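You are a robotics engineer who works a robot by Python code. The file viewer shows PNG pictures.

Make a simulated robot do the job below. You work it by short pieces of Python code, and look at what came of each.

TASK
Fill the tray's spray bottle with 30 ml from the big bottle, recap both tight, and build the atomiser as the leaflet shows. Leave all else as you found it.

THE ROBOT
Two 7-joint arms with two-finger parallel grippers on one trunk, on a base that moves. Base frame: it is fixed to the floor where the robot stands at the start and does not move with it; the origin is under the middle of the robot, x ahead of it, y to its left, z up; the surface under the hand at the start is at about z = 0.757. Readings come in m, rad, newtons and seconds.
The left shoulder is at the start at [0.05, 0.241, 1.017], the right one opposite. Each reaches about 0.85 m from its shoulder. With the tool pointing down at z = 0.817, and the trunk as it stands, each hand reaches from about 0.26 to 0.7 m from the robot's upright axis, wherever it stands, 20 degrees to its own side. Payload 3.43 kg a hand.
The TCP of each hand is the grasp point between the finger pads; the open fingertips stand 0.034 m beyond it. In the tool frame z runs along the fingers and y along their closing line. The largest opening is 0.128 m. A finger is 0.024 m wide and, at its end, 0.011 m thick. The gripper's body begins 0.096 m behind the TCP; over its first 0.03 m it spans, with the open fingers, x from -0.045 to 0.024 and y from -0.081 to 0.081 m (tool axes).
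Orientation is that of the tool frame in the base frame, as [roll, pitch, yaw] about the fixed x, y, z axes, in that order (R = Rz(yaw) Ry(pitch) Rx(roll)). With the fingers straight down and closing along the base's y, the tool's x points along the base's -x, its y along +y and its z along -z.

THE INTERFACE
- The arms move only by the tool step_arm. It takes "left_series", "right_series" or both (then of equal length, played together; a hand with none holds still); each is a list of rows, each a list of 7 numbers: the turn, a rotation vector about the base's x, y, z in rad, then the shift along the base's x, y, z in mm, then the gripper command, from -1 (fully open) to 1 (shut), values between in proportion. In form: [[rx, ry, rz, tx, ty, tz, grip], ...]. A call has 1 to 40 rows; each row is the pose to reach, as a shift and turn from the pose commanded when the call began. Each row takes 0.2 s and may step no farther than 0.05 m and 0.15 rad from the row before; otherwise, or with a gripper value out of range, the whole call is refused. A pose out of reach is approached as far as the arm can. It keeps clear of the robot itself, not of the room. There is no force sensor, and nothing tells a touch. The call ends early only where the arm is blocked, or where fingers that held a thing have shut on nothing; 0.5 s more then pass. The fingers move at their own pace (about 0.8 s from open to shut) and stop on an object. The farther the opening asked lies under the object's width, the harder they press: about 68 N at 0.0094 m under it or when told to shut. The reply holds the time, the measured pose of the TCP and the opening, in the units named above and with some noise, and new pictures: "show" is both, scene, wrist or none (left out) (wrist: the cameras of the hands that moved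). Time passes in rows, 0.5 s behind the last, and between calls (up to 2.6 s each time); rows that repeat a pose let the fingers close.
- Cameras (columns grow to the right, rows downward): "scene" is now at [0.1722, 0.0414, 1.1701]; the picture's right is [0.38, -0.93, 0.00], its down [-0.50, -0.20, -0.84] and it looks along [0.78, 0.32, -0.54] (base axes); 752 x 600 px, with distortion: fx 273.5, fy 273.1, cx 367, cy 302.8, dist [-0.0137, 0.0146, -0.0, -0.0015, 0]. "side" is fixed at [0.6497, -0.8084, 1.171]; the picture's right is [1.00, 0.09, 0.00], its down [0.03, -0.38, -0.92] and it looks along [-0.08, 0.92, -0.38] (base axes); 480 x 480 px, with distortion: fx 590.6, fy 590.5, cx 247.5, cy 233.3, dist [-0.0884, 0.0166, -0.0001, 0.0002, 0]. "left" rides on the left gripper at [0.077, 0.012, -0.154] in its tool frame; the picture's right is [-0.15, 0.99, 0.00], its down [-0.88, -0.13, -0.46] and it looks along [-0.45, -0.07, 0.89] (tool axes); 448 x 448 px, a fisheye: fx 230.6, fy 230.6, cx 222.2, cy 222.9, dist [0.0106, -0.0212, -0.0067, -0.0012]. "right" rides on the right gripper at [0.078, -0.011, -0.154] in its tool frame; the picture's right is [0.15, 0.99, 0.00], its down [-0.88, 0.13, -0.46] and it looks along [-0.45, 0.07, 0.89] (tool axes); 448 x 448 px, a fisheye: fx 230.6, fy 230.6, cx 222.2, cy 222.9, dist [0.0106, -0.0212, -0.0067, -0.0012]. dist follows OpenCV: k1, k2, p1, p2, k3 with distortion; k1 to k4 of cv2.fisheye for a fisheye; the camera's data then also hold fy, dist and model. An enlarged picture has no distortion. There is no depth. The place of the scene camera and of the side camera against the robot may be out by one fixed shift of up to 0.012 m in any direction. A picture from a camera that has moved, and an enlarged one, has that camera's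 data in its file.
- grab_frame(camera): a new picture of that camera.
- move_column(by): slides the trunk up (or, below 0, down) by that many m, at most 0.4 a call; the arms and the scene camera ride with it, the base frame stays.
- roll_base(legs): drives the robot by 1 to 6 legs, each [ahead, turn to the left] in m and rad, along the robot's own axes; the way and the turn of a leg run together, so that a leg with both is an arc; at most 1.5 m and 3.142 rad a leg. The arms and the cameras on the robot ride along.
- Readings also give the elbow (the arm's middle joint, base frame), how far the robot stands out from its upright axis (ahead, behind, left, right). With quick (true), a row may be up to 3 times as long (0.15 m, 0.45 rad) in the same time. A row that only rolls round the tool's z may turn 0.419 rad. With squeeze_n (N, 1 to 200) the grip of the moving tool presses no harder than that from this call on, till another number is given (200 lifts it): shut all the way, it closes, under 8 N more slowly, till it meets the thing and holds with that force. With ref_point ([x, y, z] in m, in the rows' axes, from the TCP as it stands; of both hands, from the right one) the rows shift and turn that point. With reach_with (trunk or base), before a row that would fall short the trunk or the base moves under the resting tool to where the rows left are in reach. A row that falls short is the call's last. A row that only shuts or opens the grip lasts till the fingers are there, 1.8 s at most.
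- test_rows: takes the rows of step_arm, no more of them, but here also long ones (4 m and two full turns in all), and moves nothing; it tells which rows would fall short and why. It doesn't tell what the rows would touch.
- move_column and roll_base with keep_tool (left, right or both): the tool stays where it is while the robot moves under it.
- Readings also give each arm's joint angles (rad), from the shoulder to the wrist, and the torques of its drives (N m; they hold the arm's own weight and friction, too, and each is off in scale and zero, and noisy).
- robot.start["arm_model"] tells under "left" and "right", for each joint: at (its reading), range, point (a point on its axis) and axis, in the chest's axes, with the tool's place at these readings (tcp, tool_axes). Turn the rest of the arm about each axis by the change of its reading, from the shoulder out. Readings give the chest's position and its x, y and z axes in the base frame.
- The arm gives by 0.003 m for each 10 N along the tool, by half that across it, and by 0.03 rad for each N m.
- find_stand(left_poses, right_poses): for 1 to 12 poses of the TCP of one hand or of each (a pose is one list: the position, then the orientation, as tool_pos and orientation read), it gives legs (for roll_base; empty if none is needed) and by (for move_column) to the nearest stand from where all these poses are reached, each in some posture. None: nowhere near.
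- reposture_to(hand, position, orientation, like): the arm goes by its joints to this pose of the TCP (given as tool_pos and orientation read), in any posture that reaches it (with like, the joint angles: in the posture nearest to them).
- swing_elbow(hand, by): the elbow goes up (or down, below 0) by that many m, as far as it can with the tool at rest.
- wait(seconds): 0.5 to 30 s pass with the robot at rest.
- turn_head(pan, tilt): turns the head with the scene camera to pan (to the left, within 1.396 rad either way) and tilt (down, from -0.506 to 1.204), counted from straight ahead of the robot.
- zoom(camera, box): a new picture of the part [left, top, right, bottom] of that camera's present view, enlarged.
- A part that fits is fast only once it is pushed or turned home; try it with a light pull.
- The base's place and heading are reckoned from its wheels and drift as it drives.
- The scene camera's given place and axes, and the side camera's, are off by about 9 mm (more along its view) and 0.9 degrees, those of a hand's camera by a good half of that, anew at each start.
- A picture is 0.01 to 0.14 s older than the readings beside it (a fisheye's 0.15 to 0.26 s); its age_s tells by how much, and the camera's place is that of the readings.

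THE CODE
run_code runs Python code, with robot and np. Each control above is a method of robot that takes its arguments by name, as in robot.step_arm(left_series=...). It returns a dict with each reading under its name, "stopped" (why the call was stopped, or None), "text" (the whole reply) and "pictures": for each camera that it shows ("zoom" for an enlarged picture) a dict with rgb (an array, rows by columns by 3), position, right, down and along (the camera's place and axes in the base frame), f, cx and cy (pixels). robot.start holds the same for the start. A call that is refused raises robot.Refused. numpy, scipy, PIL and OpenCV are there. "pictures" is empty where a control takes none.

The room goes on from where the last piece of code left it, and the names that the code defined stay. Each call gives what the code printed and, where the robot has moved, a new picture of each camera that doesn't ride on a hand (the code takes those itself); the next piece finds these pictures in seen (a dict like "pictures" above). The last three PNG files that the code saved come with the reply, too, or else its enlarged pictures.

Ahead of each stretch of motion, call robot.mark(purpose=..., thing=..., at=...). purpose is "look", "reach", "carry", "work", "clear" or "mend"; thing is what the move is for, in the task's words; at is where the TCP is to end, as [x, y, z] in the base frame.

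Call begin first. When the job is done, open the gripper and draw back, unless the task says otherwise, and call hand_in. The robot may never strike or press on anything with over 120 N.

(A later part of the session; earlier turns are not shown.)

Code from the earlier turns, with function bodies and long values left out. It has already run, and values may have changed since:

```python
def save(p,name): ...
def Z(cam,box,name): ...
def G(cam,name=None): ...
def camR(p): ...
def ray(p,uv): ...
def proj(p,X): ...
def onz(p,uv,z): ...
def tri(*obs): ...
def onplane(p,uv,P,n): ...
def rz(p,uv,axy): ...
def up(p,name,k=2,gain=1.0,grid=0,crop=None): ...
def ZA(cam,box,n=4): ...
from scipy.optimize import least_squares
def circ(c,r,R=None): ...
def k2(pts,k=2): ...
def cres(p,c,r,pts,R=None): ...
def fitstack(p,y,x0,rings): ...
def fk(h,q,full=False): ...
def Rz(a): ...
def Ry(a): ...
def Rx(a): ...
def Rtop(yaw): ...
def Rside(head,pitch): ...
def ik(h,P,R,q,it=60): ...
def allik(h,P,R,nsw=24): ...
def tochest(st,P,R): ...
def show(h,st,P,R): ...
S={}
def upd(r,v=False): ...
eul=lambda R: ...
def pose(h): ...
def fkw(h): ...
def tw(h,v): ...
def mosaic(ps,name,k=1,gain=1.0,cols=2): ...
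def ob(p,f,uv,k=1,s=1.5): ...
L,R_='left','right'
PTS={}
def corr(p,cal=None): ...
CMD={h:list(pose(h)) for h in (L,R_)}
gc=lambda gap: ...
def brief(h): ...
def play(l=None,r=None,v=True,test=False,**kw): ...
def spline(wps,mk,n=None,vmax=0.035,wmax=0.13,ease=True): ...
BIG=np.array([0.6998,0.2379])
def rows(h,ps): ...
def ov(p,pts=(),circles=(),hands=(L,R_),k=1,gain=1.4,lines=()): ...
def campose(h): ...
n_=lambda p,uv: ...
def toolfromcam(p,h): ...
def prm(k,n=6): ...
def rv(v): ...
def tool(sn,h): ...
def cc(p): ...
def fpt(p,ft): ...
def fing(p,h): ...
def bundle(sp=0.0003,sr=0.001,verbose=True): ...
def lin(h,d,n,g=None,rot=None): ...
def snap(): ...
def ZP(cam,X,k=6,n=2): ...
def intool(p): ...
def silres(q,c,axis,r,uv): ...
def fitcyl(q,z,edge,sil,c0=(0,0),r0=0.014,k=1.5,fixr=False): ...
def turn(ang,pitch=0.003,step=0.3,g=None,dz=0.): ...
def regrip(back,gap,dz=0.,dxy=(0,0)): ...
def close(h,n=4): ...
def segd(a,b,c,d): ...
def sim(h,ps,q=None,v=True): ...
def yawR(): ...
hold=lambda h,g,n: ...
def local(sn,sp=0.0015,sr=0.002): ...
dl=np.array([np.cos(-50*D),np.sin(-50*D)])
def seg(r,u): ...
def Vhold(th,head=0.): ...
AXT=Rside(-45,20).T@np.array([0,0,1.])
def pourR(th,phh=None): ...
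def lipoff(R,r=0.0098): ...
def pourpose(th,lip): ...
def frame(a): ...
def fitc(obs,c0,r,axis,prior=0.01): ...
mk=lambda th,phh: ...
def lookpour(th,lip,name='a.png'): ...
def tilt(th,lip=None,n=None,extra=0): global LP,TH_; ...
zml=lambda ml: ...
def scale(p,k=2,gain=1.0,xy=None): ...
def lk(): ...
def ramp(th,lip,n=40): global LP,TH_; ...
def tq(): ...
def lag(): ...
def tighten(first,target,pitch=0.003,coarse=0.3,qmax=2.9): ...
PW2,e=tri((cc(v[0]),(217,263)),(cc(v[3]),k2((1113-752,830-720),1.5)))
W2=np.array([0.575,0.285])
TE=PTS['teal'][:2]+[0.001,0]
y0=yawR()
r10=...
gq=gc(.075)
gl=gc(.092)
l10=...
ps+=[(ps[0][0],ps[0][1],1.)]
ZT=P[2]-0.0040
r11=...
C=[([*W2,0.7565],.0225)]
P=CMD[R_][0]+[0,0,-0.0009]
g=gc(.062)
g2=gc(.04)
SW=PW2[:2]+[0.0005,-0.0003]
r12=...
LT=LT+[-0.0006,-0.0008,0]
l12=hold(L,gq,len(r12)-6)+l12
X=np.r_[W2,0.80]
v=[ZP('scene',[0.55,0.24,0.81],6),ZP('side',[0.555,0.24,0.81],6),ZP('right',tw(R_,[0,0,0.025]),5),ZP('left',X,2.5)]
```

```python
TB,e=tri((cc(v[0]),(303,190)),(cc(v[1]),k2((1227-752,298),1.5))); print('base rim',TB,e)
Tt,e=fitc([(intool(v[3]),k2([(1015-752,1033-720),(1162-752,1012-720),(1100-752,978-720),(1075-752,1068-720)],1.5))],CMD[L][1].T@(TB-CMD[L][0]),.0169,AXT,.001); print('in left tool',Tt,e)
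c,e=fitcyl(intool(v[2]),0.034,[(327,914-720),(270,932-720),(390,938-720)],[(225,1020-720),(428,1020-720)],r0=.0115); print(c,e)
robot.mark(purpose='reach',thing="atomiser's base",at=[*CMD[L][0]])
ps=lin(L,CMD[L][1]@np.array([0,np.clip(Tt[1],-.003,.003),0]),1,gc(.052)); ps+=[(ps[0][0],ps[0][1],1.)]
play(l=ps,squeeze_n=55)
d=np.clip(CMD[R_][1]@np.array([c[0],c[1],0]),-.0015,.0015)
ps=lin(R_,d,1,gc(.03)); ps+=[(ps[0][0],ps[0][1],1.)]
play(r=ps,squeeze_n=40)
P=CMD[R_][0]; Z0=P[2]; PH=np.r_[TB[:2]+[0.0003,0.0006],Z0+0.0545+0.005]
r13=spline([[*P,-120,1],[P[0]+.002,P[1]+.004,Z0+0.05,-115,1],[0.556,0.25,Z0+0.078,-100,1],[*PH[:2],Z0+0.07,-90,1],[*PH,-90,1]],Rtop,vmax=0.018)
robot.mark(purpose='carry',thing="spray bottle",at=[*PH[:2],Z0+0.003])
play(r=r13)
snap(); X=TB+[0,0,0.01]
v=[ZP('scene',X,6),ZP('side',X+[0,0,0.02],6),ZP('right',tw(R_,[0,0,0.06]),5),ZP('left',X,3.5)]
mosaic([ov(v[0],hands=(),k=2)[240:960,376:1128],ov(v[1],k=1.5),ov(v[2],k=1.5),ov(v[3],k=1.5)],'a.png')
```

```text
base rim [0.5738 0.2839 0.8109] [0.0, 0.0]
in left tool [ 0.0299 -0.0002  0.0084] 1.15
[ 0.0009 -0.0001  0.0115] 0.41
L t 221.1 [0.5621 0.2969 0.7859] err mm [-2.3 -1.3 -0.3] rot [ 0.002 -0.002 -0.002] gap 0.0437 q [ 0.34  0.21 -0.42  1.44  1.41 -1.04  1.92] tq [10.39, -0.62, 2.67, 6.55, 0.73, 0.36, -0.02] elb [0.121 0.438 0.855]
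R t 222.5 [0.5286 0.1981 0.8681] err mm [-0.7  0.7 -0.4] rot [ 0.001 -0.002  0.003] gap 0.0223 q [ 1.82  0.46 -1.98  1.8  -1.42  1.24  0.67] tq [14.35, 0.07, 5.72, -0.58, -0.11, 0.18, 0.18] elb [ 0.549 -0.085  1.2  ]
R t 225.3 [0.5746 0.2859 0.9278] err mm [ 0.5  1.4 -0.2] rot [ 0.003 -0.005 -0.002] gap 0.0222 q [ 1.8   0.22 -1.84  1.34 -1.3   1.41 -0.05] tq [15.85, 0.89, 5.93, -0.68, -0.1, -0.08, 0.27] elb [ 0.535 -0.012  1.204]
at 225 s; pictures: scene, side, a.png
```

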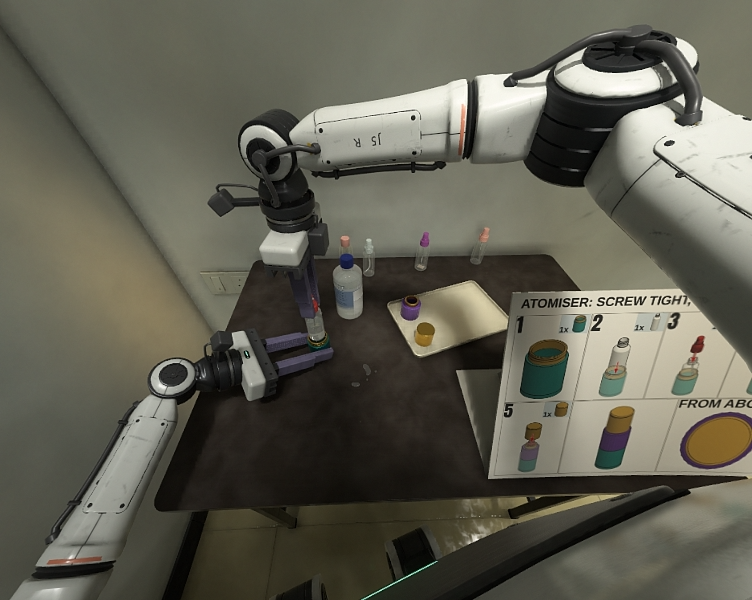

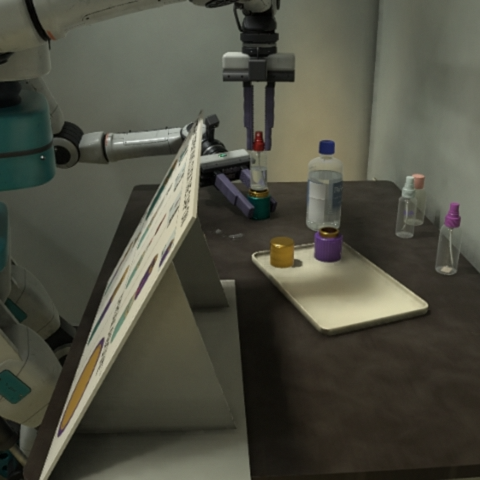

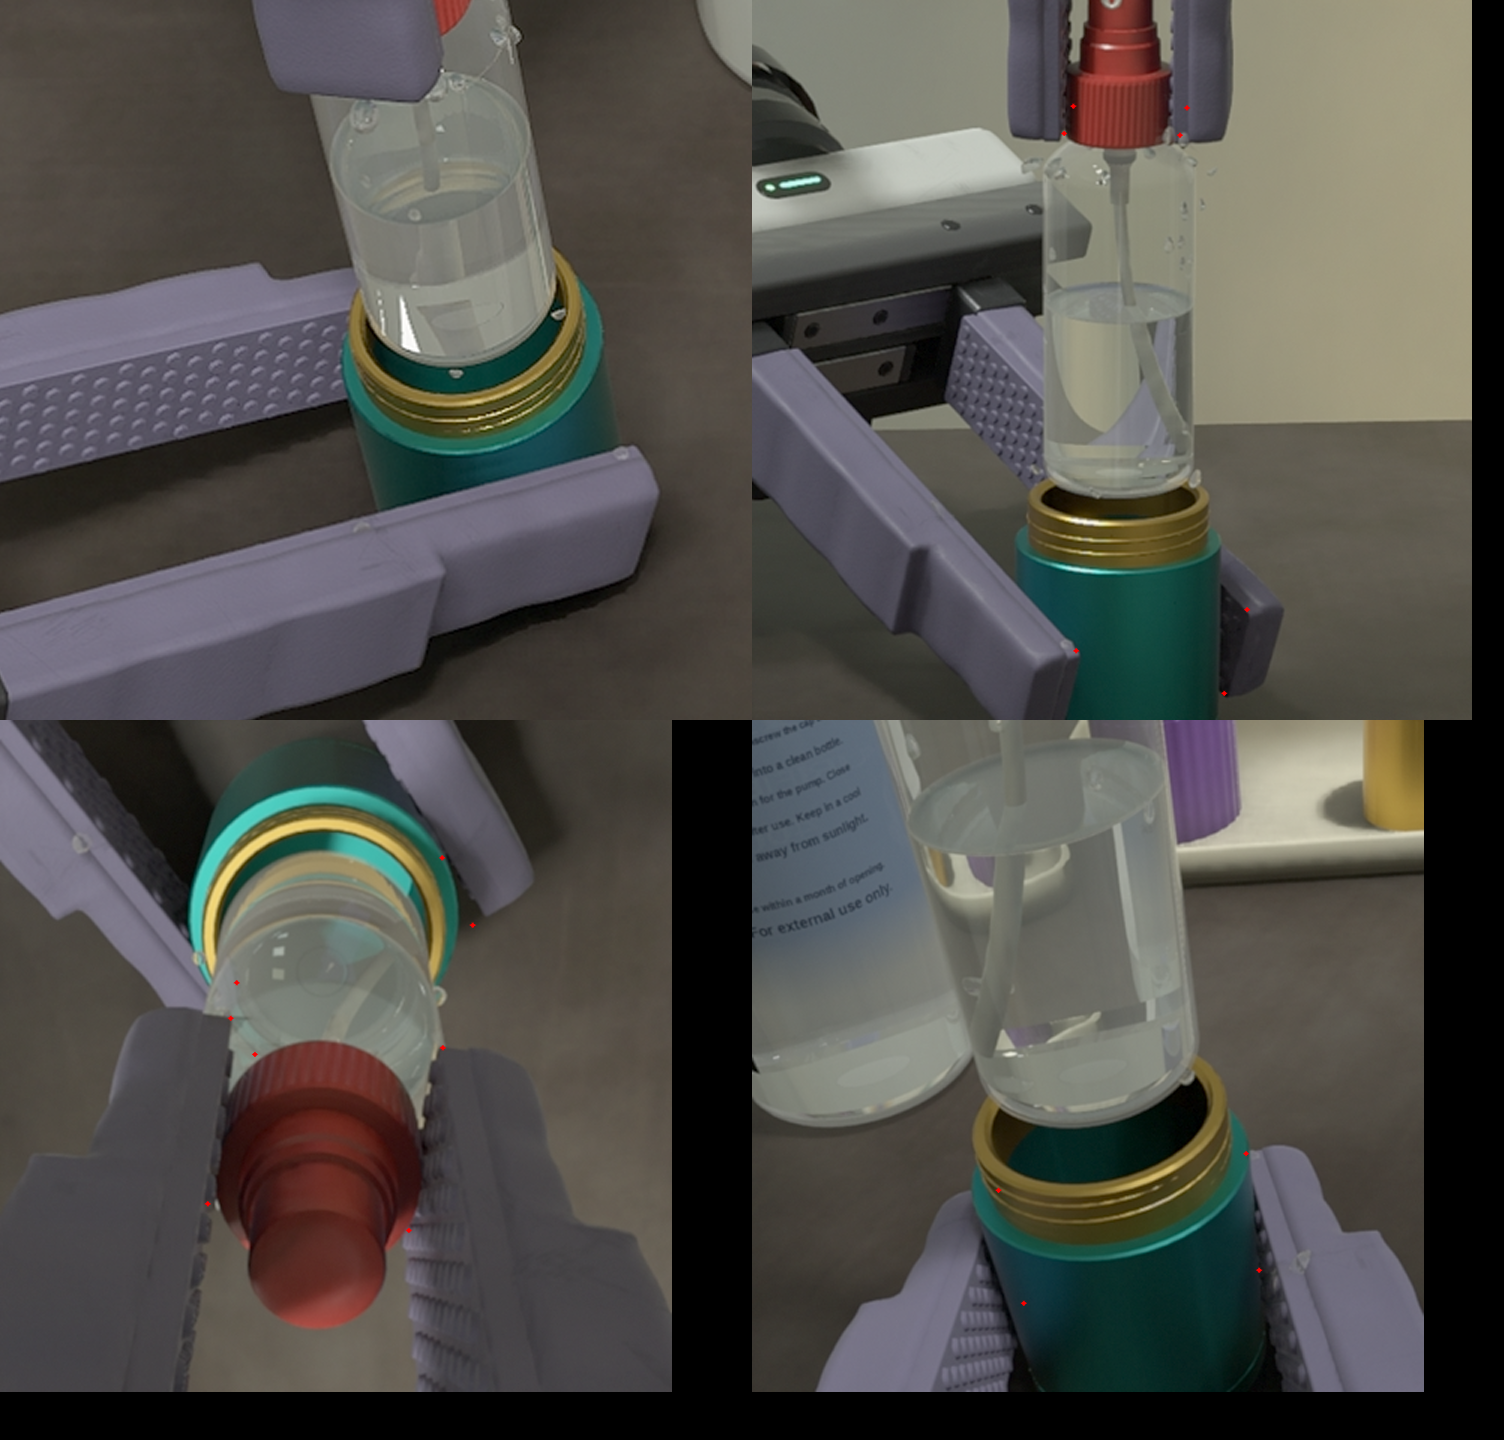

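```python
def axis2(obs,c0,r0):
    f=lambda w:np.array([silres(q,[w[0]-1,w[1]-1,c0[2]],np.array([0,0,1.]),w[2]-1,u) for q,pts in obs for u in pts])
    s=least_squares(f,np.r_[c0[:2],r0]+1,diff_step=1e-6); return s.x-1,np.round(s.fun,1)
sc2=lambda pts:k2([(x+376,y+240) for x,y in pts],2)
b,e=axis2([(cc(v[0]),sc2([(357,280),(553,250)])),(cc(v[1]),k2([(1044-752,440),(1193-752,440)],1.5))],TB,.016); print(b,e)
t,e=axis2([(cc(v[0]),sc2([(358,440),(612,400)])),(cc(v[1]),k2([(1016-752,555),(1220-752,555)],1.5))],TB,.0225); print(t,e)
d=t[:2]-b[:2]; print(d); assert np.abs(d).max()<0.002
play(r=lin(R_,[d[0],d[1],-0.003],1)+[(CMD[R_][0]+[d[0],d[1],-z],CMD[R_][1],1.) for z in (0.006,0.009,0.013)])
assert S['right_tool_pos'][2]-CMD[R_][0][2]<0.003
play(r=lin(R_,[0,0,Z0+0.002-CMD[R_][0][2]],7))
snap(); v=[ZP('side',TB+[0,0,0.01],6),ZP('left',TB+[0,0,0.015],2.5)]
mosaic([ov(v[0],k=1.5),ov(v[1],k=1.5)],'a.png')
```

```text
[0.5737 0.2836 0.0163] [ 0.3  0.3 -0.3 -0.2]
[0.5737 0.2842 0.0224] [ 0.1  0.1 -0.1 -0.1]
[-0.0001  0.0005]
R t 226.4 [0.5735 0.2859 0.9149] err mm [-0.5  0.9 -0.1] rot [ 0.002 -0.005 -0.002] gap 0.0222 q [ 1.78  0.22 -1.85  1.35 -1.32  1.4  -0.04] tq [15.99, 0.7, 6.25, -0.81, -0.06, 0.03, 0.2] elb [ 0.538 -0.011  1.195]
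R t 228.1 [0.5727 0.2847 0.8727] err mm [-1.3 -0.3  2.2] rot [ 0.002 -0.01  -0.005] gap 0.0222 q [ 1.72  0.21 -1.88  1.35 -1.37  1.33 -0.03] tq [11.83, -1.11, 5.24, 0.65, 0.45, -0.36, 0.2] elb [ 0.542 -0.006  1.175]
at 228 s; pictures: scene, side, a.png
```

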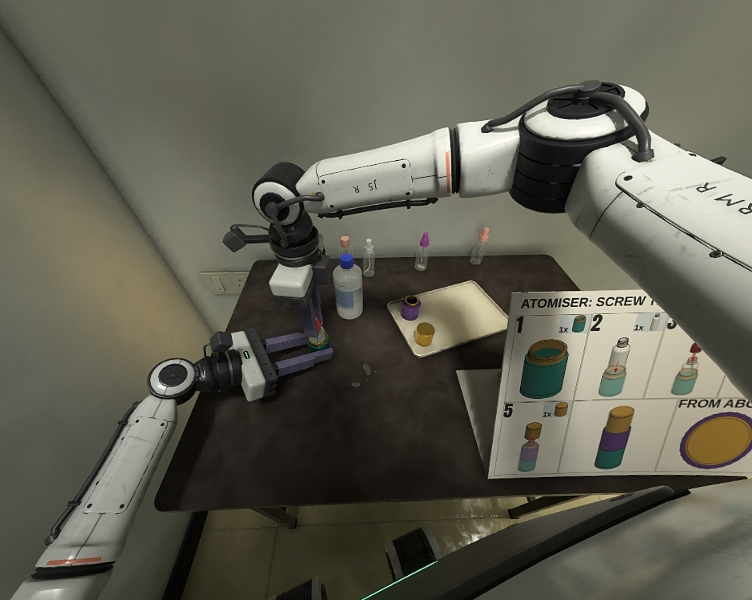

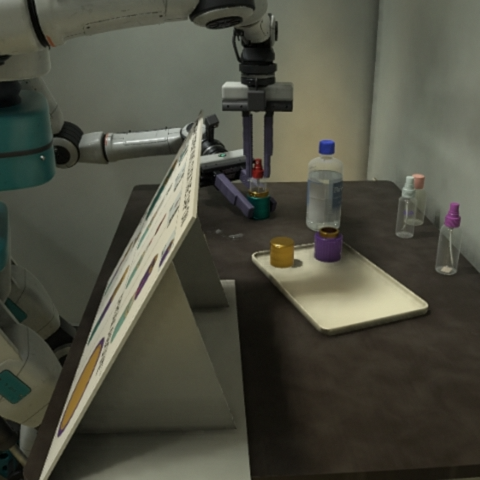

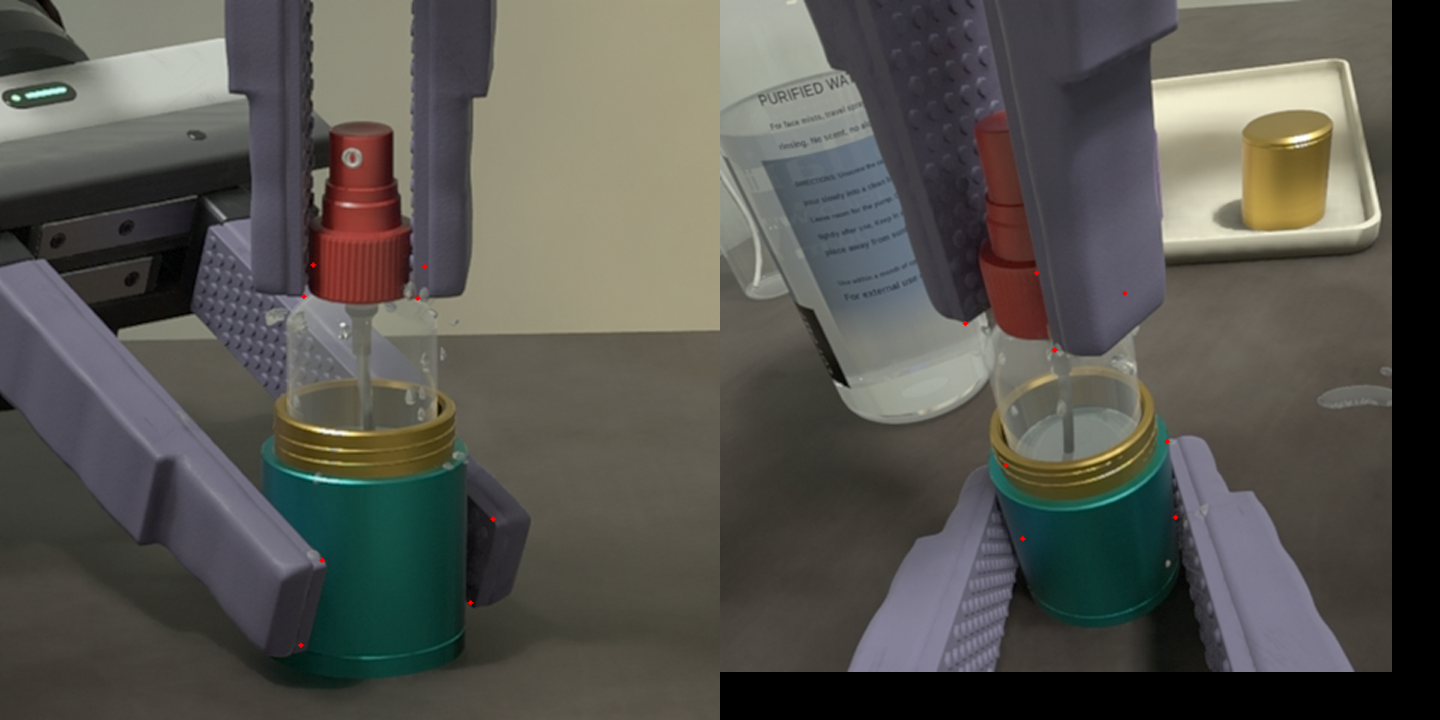

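```python
z1=Z('scene',[470,390,596,490],'a.png'); z2=Z('scene',[560,385,686,485],'b.png')
up(z1,'a.png',2,1.5,crop=(200,100,560,560)); up(z2,'b.png',2,1.5,crop=(150,60,560,560))
print(rz(cc(v[0]),k2((362,130),1.5),t[:2]),rz(cc(v[0]),k2((364,407),1.5),t[:2]))
```

```text
(-1.2, 872.7) (-0.5, 810.7)
at 228 s; pictures: a.png, b.png
```

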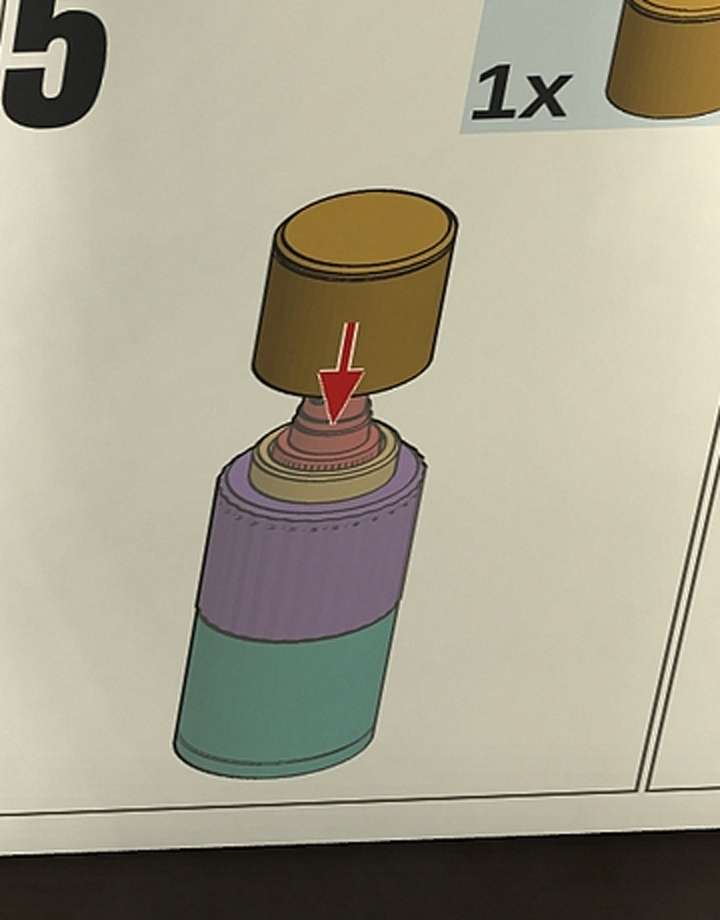

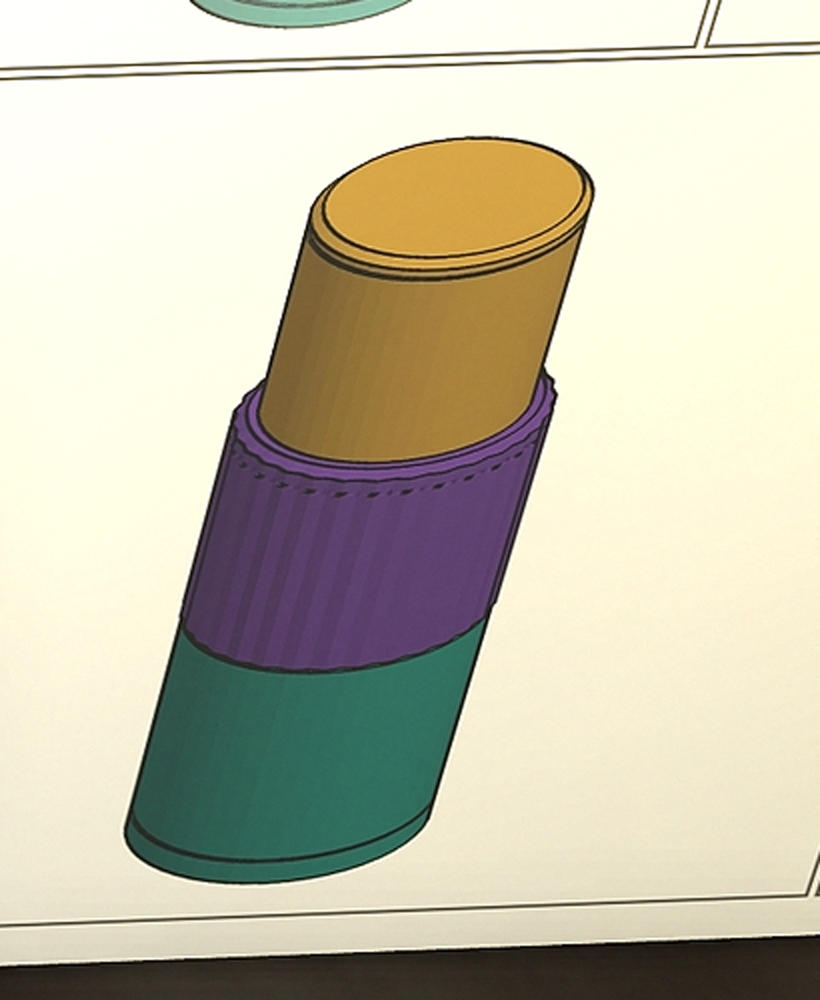

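```python
RW2=CMD[R_][0].copy()
P=CMD[R_][0]+[0,0,0.002]; g=gc(.042); g2=gc(.064); SL=PTS['sleeve'][:2]+[0.0008,0]
r14=[(P,CMD[R_][1],g)]*3+spline([[*P,-90,g],[*P[:2],0.92,-88,g],[0.605,0.175,0.92,-70,g2],[0.685,0.102,0.885,-52,g2],[*SL,0.852,-50,g2],[*SL,0.81,-50,g2]],Rtop,vmax=0.032)
sim(R_,r14)
robot.mark(purpose='reach',thing="atomiser's sleeve",at=[*SL,0.81])
play(r=r14)
snap(); X=np.r_[SL,0.79]
v=[ZP(c,X,k) for c,k in (('scene',6),('side',6),('right',3.5))]+[ZP('side',TB+[0,0,0.01],6),ZP('scene',TB+[0,0,0.02],6),ZP('left',TB+[0,0,0.015],2.5)]
C=[(PTS['sleeve'],.0123)]
mosaic([ov(v[0],[],C),ov(v[1],[],C,k=1.5),ov(v[2],[],C,k=1.5)],'a.png')
mosaic([ov(v[4],hands=(),k=2)[240:960,376:1128],ov(v[3],hands=(),k=1.5),ov(v[5],hands=(),k=1.5)],'b.png')
```

```text
sim [ 1.6   0.69 -1.92  1.34 -1.47  1.25 -1.19] elbow [ 0.552 -0.151  1.138] leaflet clearance 0.047 err 0.0
R t 231.9 [0.7035 0.0921 0.8075] err mm [-0.7  0.5 -2.5] rot [0.005 0.001 0.001] gap 0.0637 q [ 1.6   0.68 -1.93  1.34 -1.46  1.24 -1.19] tq [15.38, -0.15, 6.12, 0.65, -0.13, -0.04, 0.23] elb [ 0.553 -0.152  1.136]
at 232 s; pictures: scene, side, a.png, b.png
```

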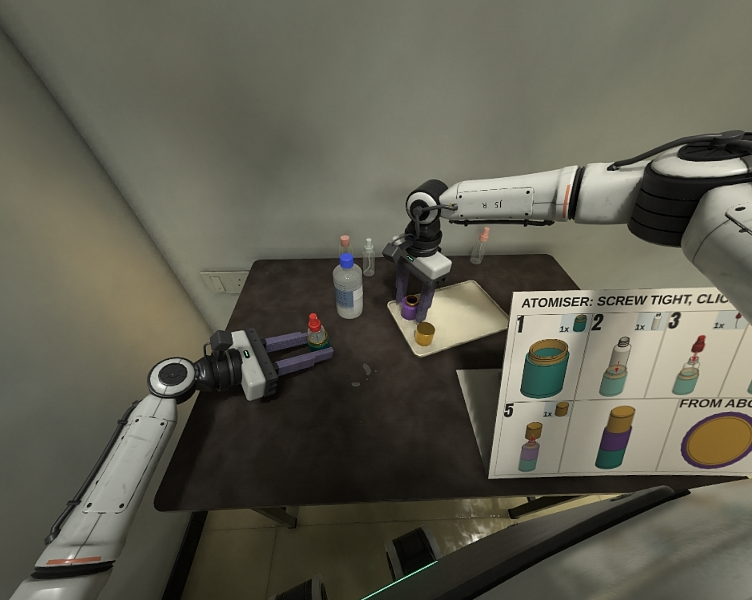

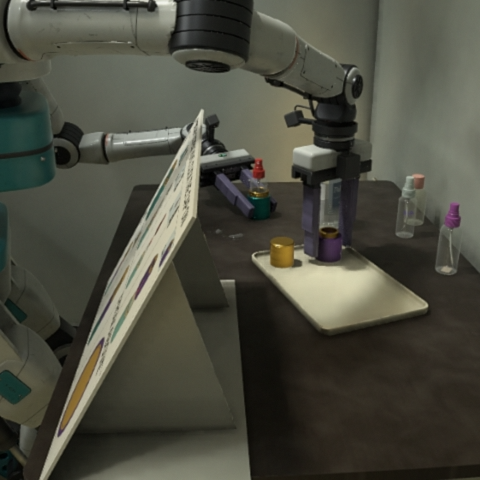

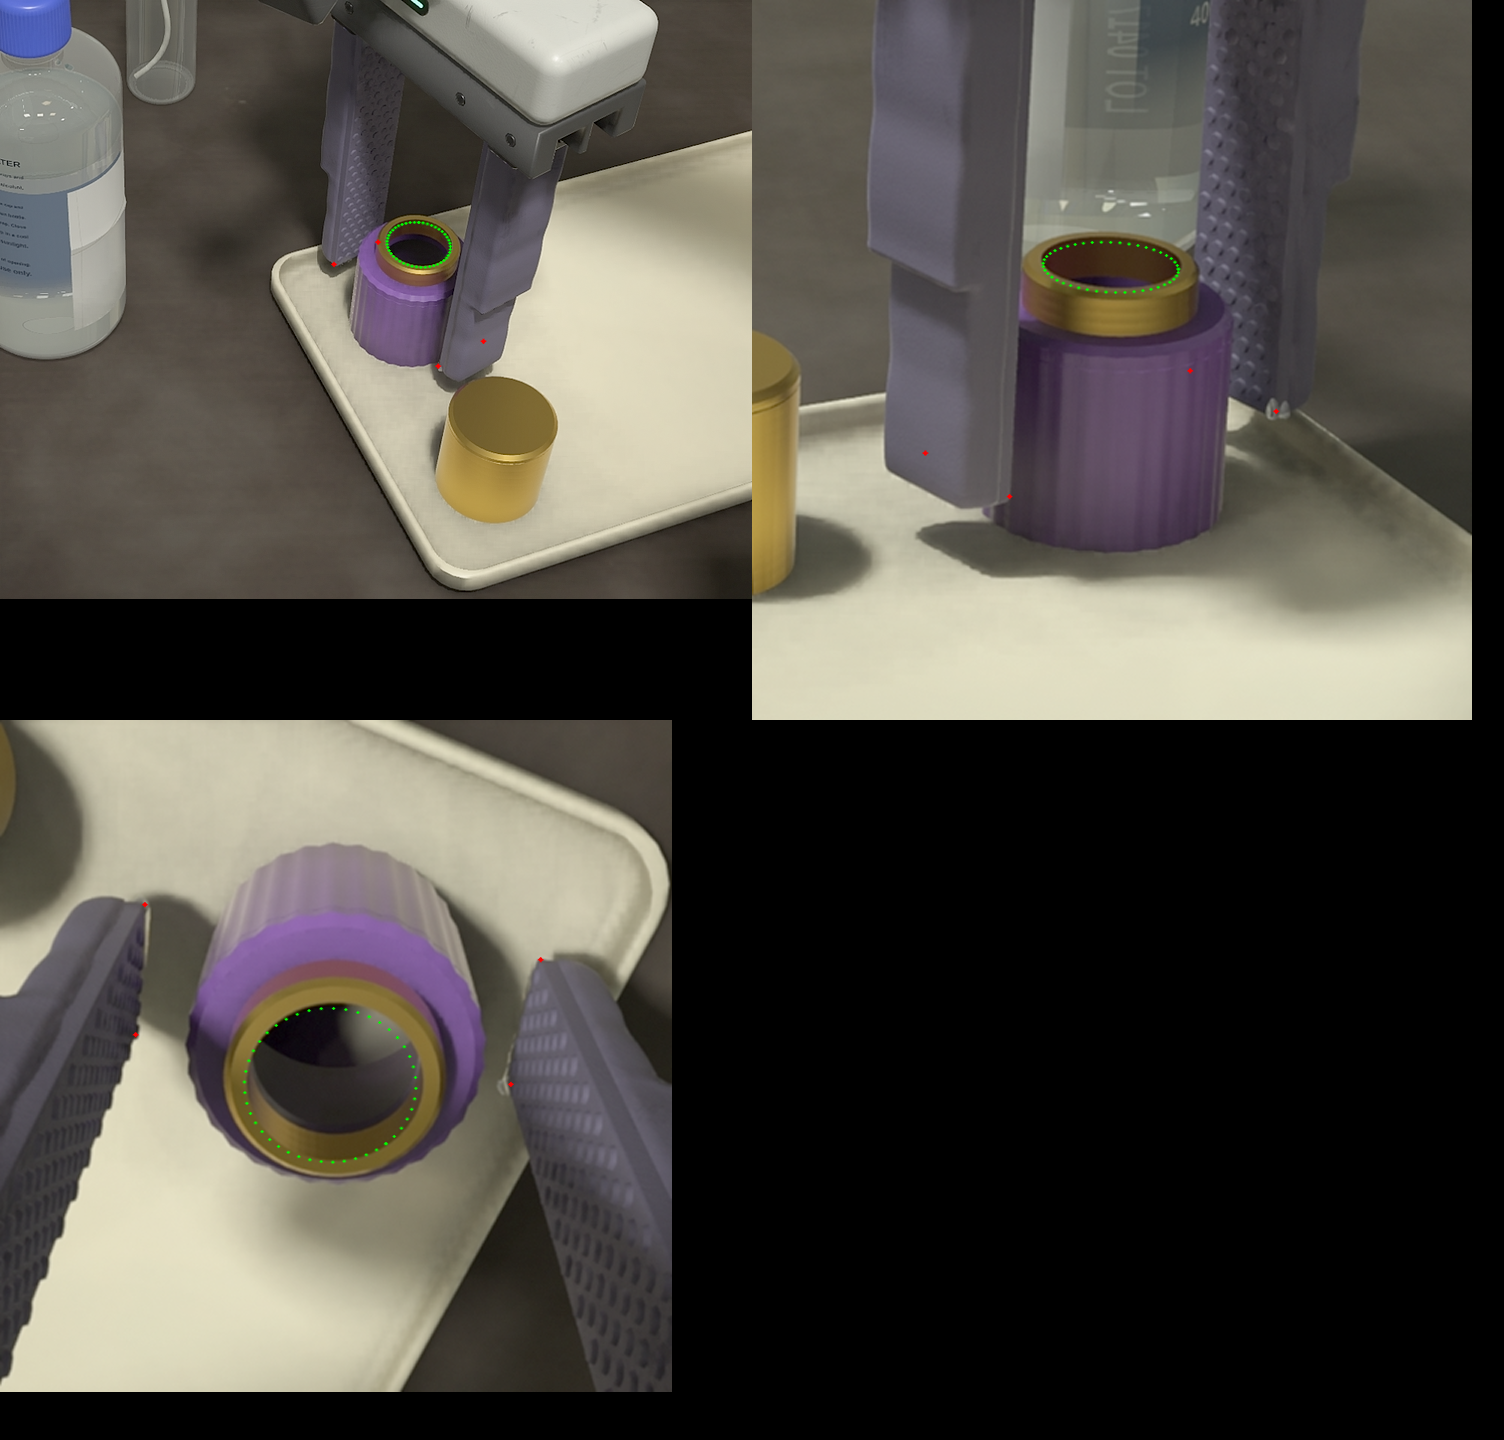

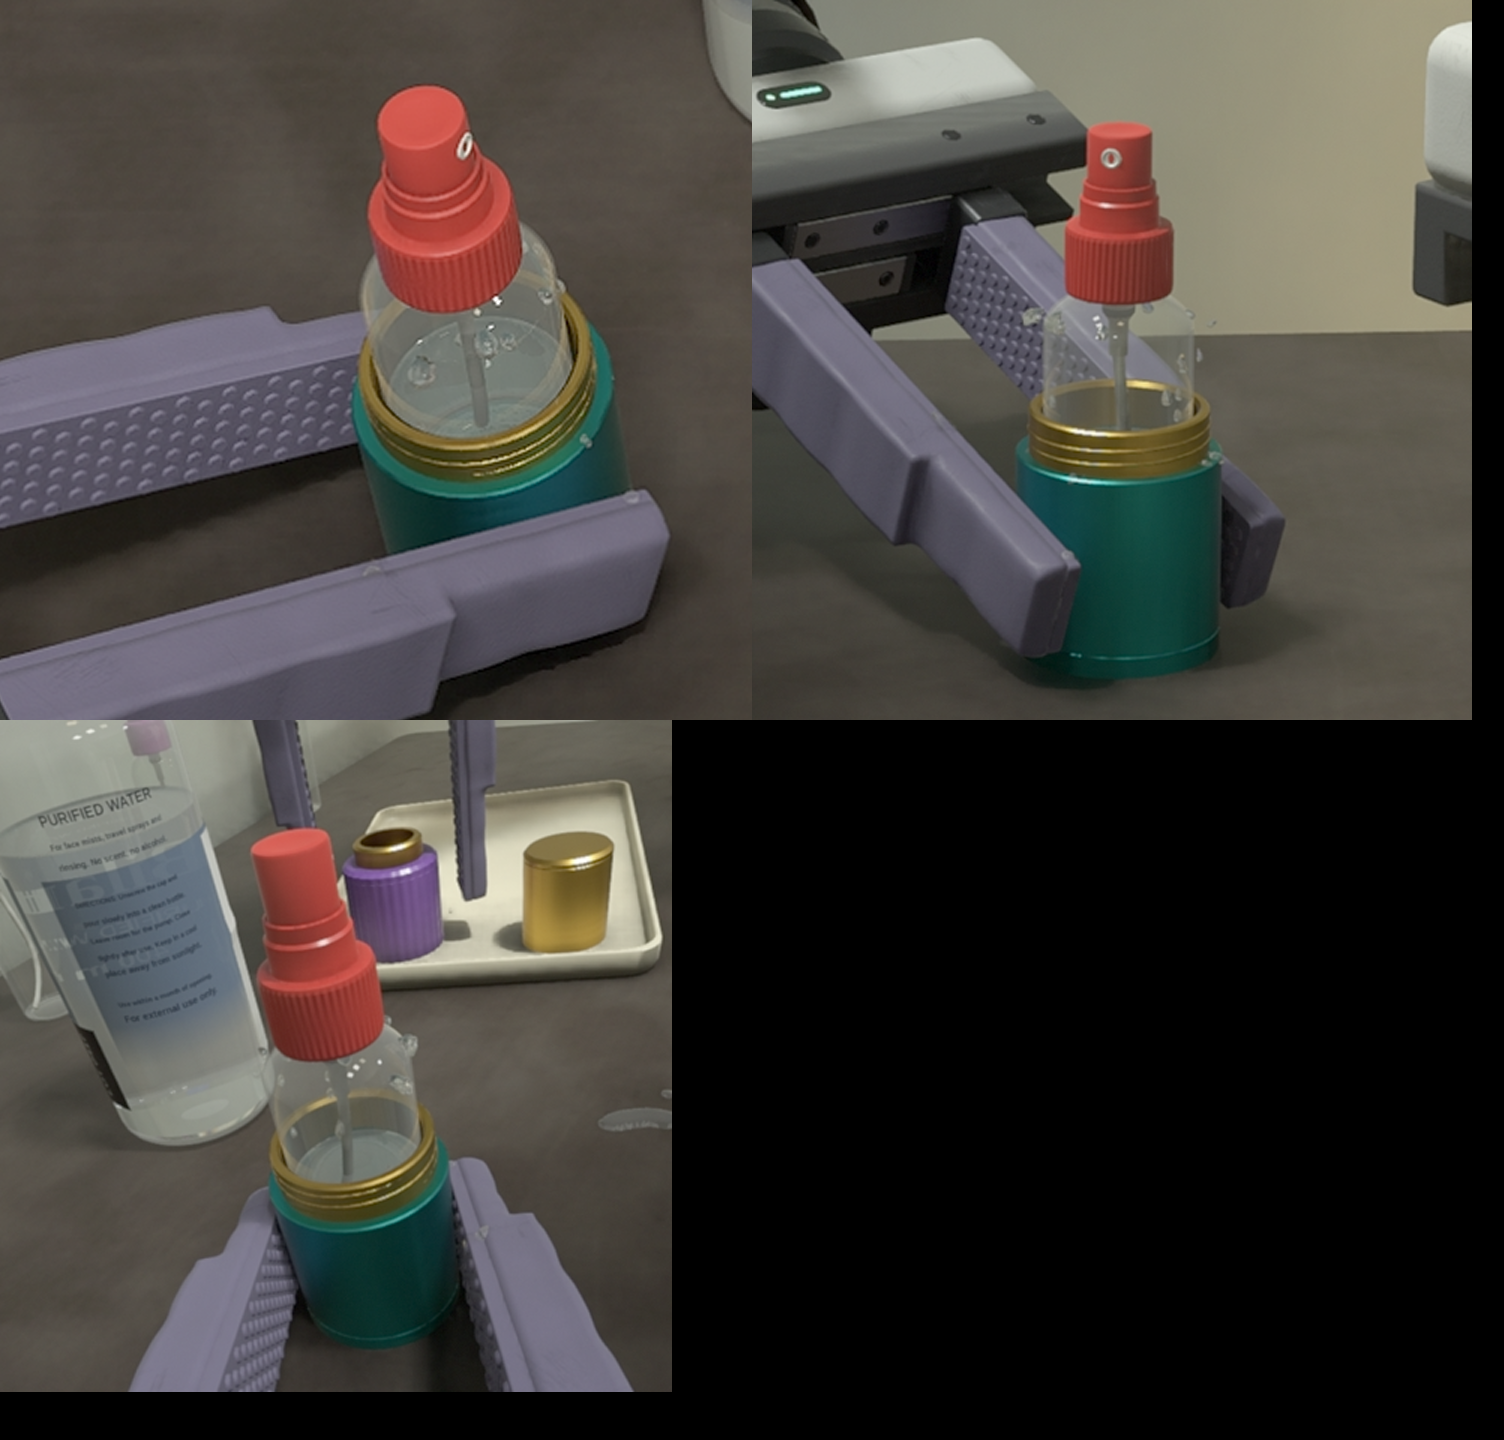

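```python
c,e=fitcyl(intool(v[2]),0.0005,[(225,1078-720),(445,1078-720),(334,979-720),(334,1178-720)],[],r0=.016); print(c,e)
PT,e=tri((cc(v[4]),sc2([(421,118)])[0]),(cc(v[3]),k2((1120-752,131),1.5))); print('pump top',PT,e)
t,e=axis2([(cc(v[4]),sc2([(370,490),(622,440)])),(cc(v[3]),k2([(1016-752,465),(1221-752,475)],1.5))],TB,.0225); print(t,e)
d=np.clip(CMD[R_][1]@np.array([c[0],c[1],0]),-.0015,.0015)+[0,0,0.001]
ps=lin(R_,d,1,gc(.053)); ps+=[(ps[0][0],ps[0][1],1.)]
play(r=ps,squeeze_n=50)
P=CMD[R_][0]; ZSL=P[2]-0.760; PH=np.r_[t[:2]+[0.0004,0.0],0.821+ZSL]
r15=spline([[*P,-50,1],[*P[:2],0.865,-47,1],[0.645,0.13,0.935,-18,1],[0.595,0.21,0.955,22,1],[*PH[:2],0.945,50,1],[*PH[:2],0.915,52,1],[*PH,52,1]],Rtop,vmax=0.026)
sim(R_,r15)
robot.mark(purpose='carry',thing="atomiser's sleeve",at=[*PH[:2],0.806+ZSL])
play(r=r15)
snap(); X=TB+[0,0,0.02]
v=[ZP('scene',X,6),ZP('side',X,6),ZP('right',tw(R_,[0,0,0.01]),4),ZP('left',X,2.5)]
mosaic([ov(v[0],hands=(),k=2)[240:960,376:1128],ov(v[1],k=1.5),ov(v[2],k=1.5),ov(v[3],k=1.5)],'a.png')
```

```text
[0.0004 0.0002 0.0158] 0.27
pump top [0.5739 0.2844 0.8726] [0.0001, 0.0001]
[0.5737 0.2842 0.0224] [-0. -0.  0.  0.]
R t 233.8 [0.7023 0.0927 0.8096] err mm [-1.8  0.7 -1.4] rot [ 0.006 -0.001  0.001] gap 0.0439 q [ 1.6   0.68 -1.93  1.35 -1.46  1.25 -1.18] tq [15.51, -0.56, 6.14, 0.4, -0.04, 0.13, 0.2] elb [ 0.553 -0.15   1.138]
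sim [ 1.65  0.23 -1.78  1.34 -1.45  1.4  -2.51] elbow [ 0.546 -0.011  1.156] leaflet clearance 0.054 err 0.0001
R t 238.9 [0.5744 0.2837 0.8726] err mm [ 0.3 -0.5  0.6] rot [0.    0.003 0.   ] gap 0.0439 q [ 1.64  0.23 -1.77  1.34 -1.46  1.41 -2.51] tq [16.33, 0.23, 6.34, 0.41, -0.09, 0.11, 0.21] elb [ 0.543 -0.011  1.154]
at 240 s; pictures: scene, side, a.png
```

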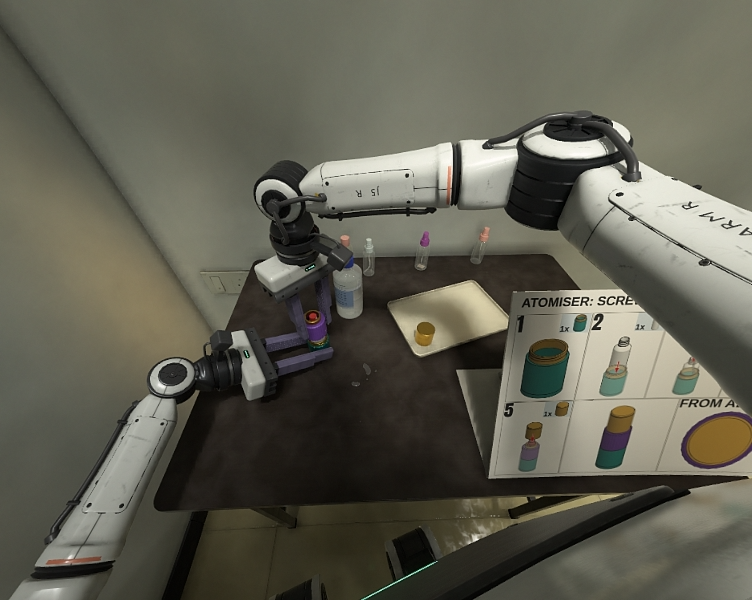

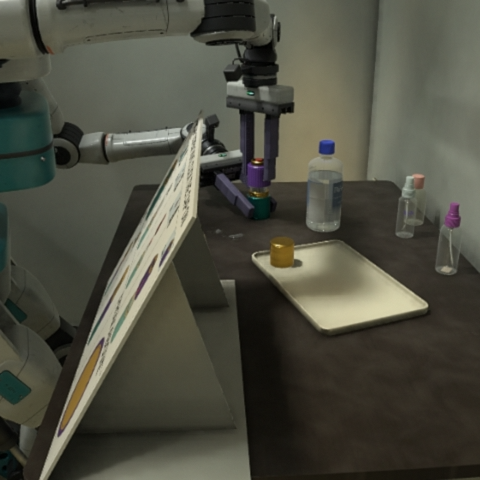

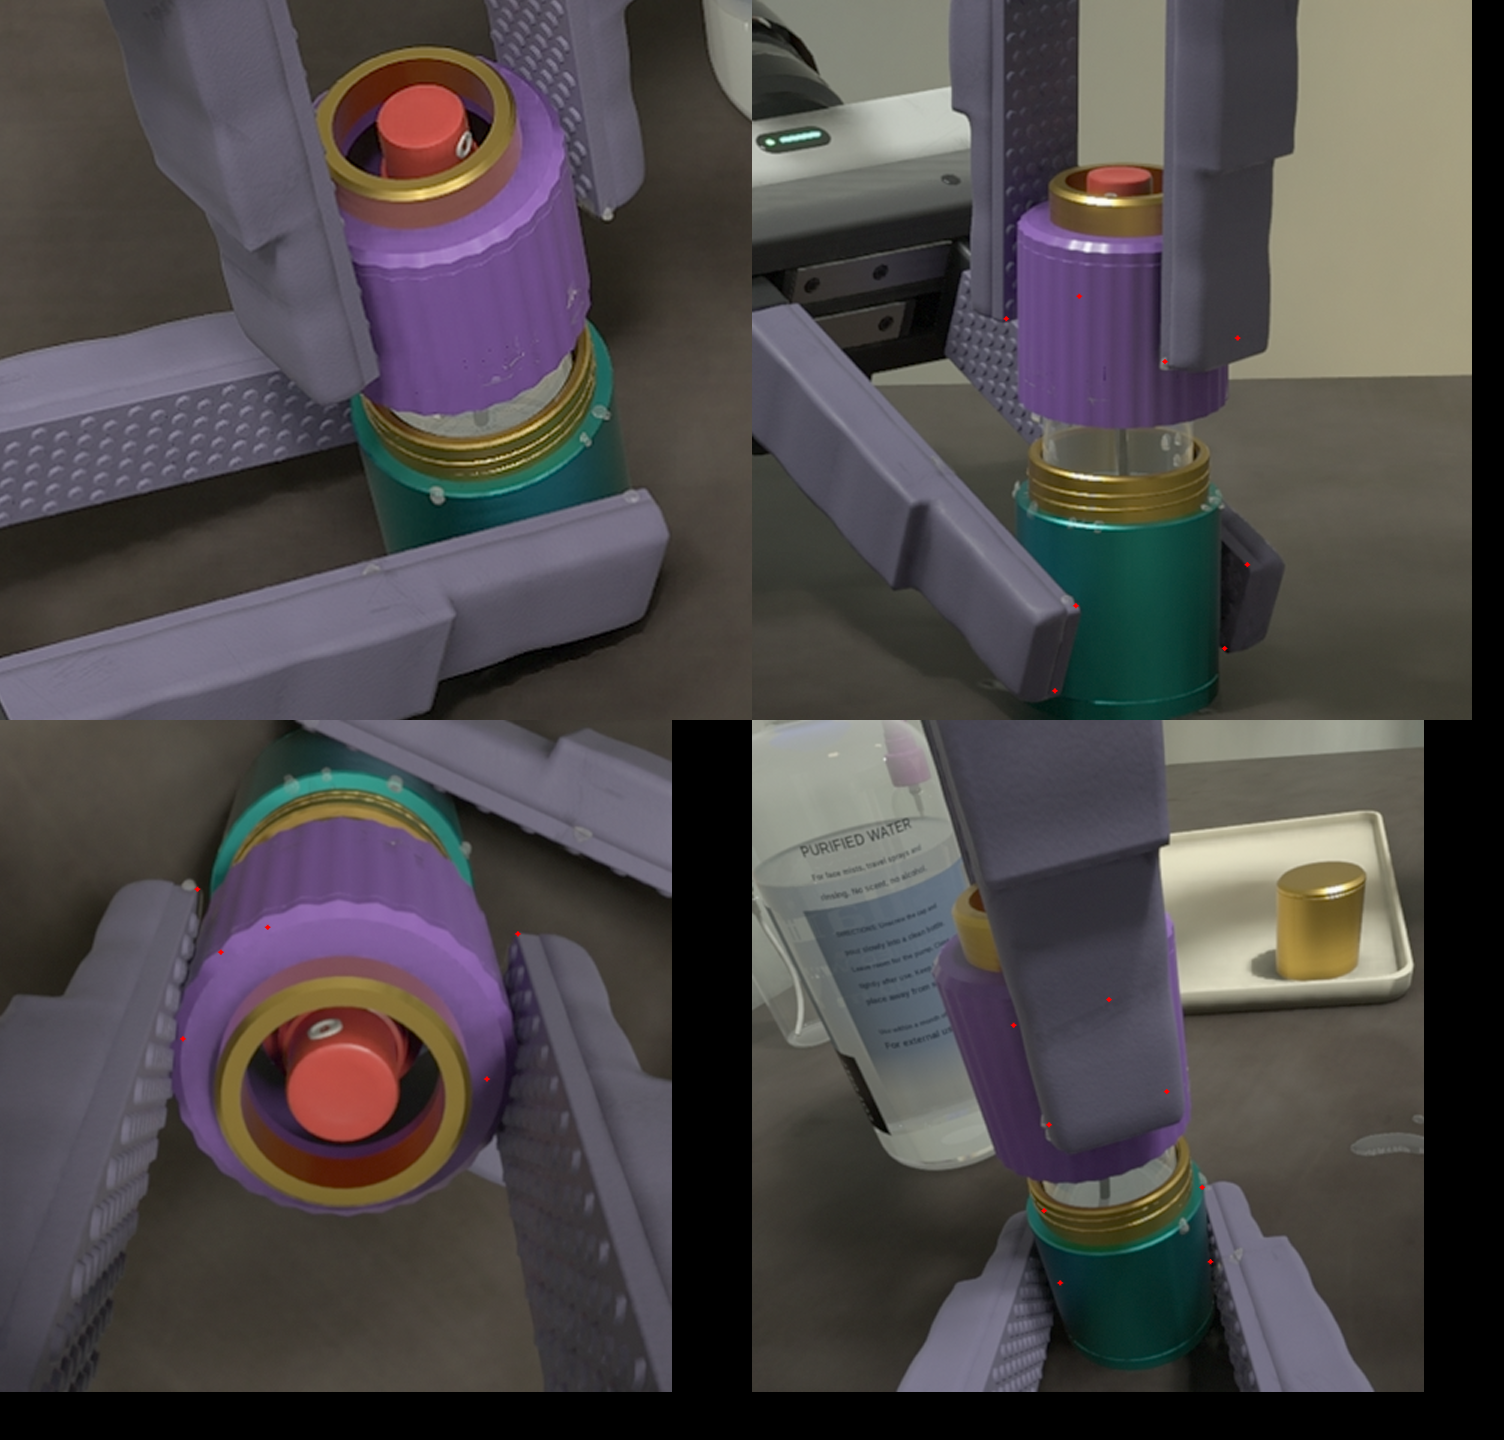

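```python
ST,e=tri((cc(v[0]),sc2([(415,125)])[0]),(cc(v[1]),k2((1123-752,183),1.5))); print(ST,e)
P=CMD[R_][0]+[-0.0007,-0.0009,0]; R=CMD[R_][1]
play(r=[(P+[0,0,-z],R,1.) for z in (0.002,0.005,0.008,0.011,0.014,0.017,0.0205)])
snap(); X=TB+[0,0,0.005]
v=[ZP('side',X,6),ZP('scene',X,6)]
mosaic([ov(v[0],hands=(),k=2),ov(v[1],hands=(),k=2)[120:1080,376:1128]],'a.png')
```

```text
[0.5742 0.2859 0.8704] [0.0001, 0.0001]
R t 241.7 [0.5727 0.2826 0.856 ] err mm [-0.7 -0.7  4.5] rot [-0.003  0.001 -0.001] gap 0.0439 q [ 1.62  0.22 -1.8   1.33 -1.47  1.38 -2.51] tq [10.96, -1.23, 4.27, 1.03, 0.07, -1.07, 0.22] elb [ 0.545 -0.01   1.146]
at 242 s; pictures: scene, side, a.png
```

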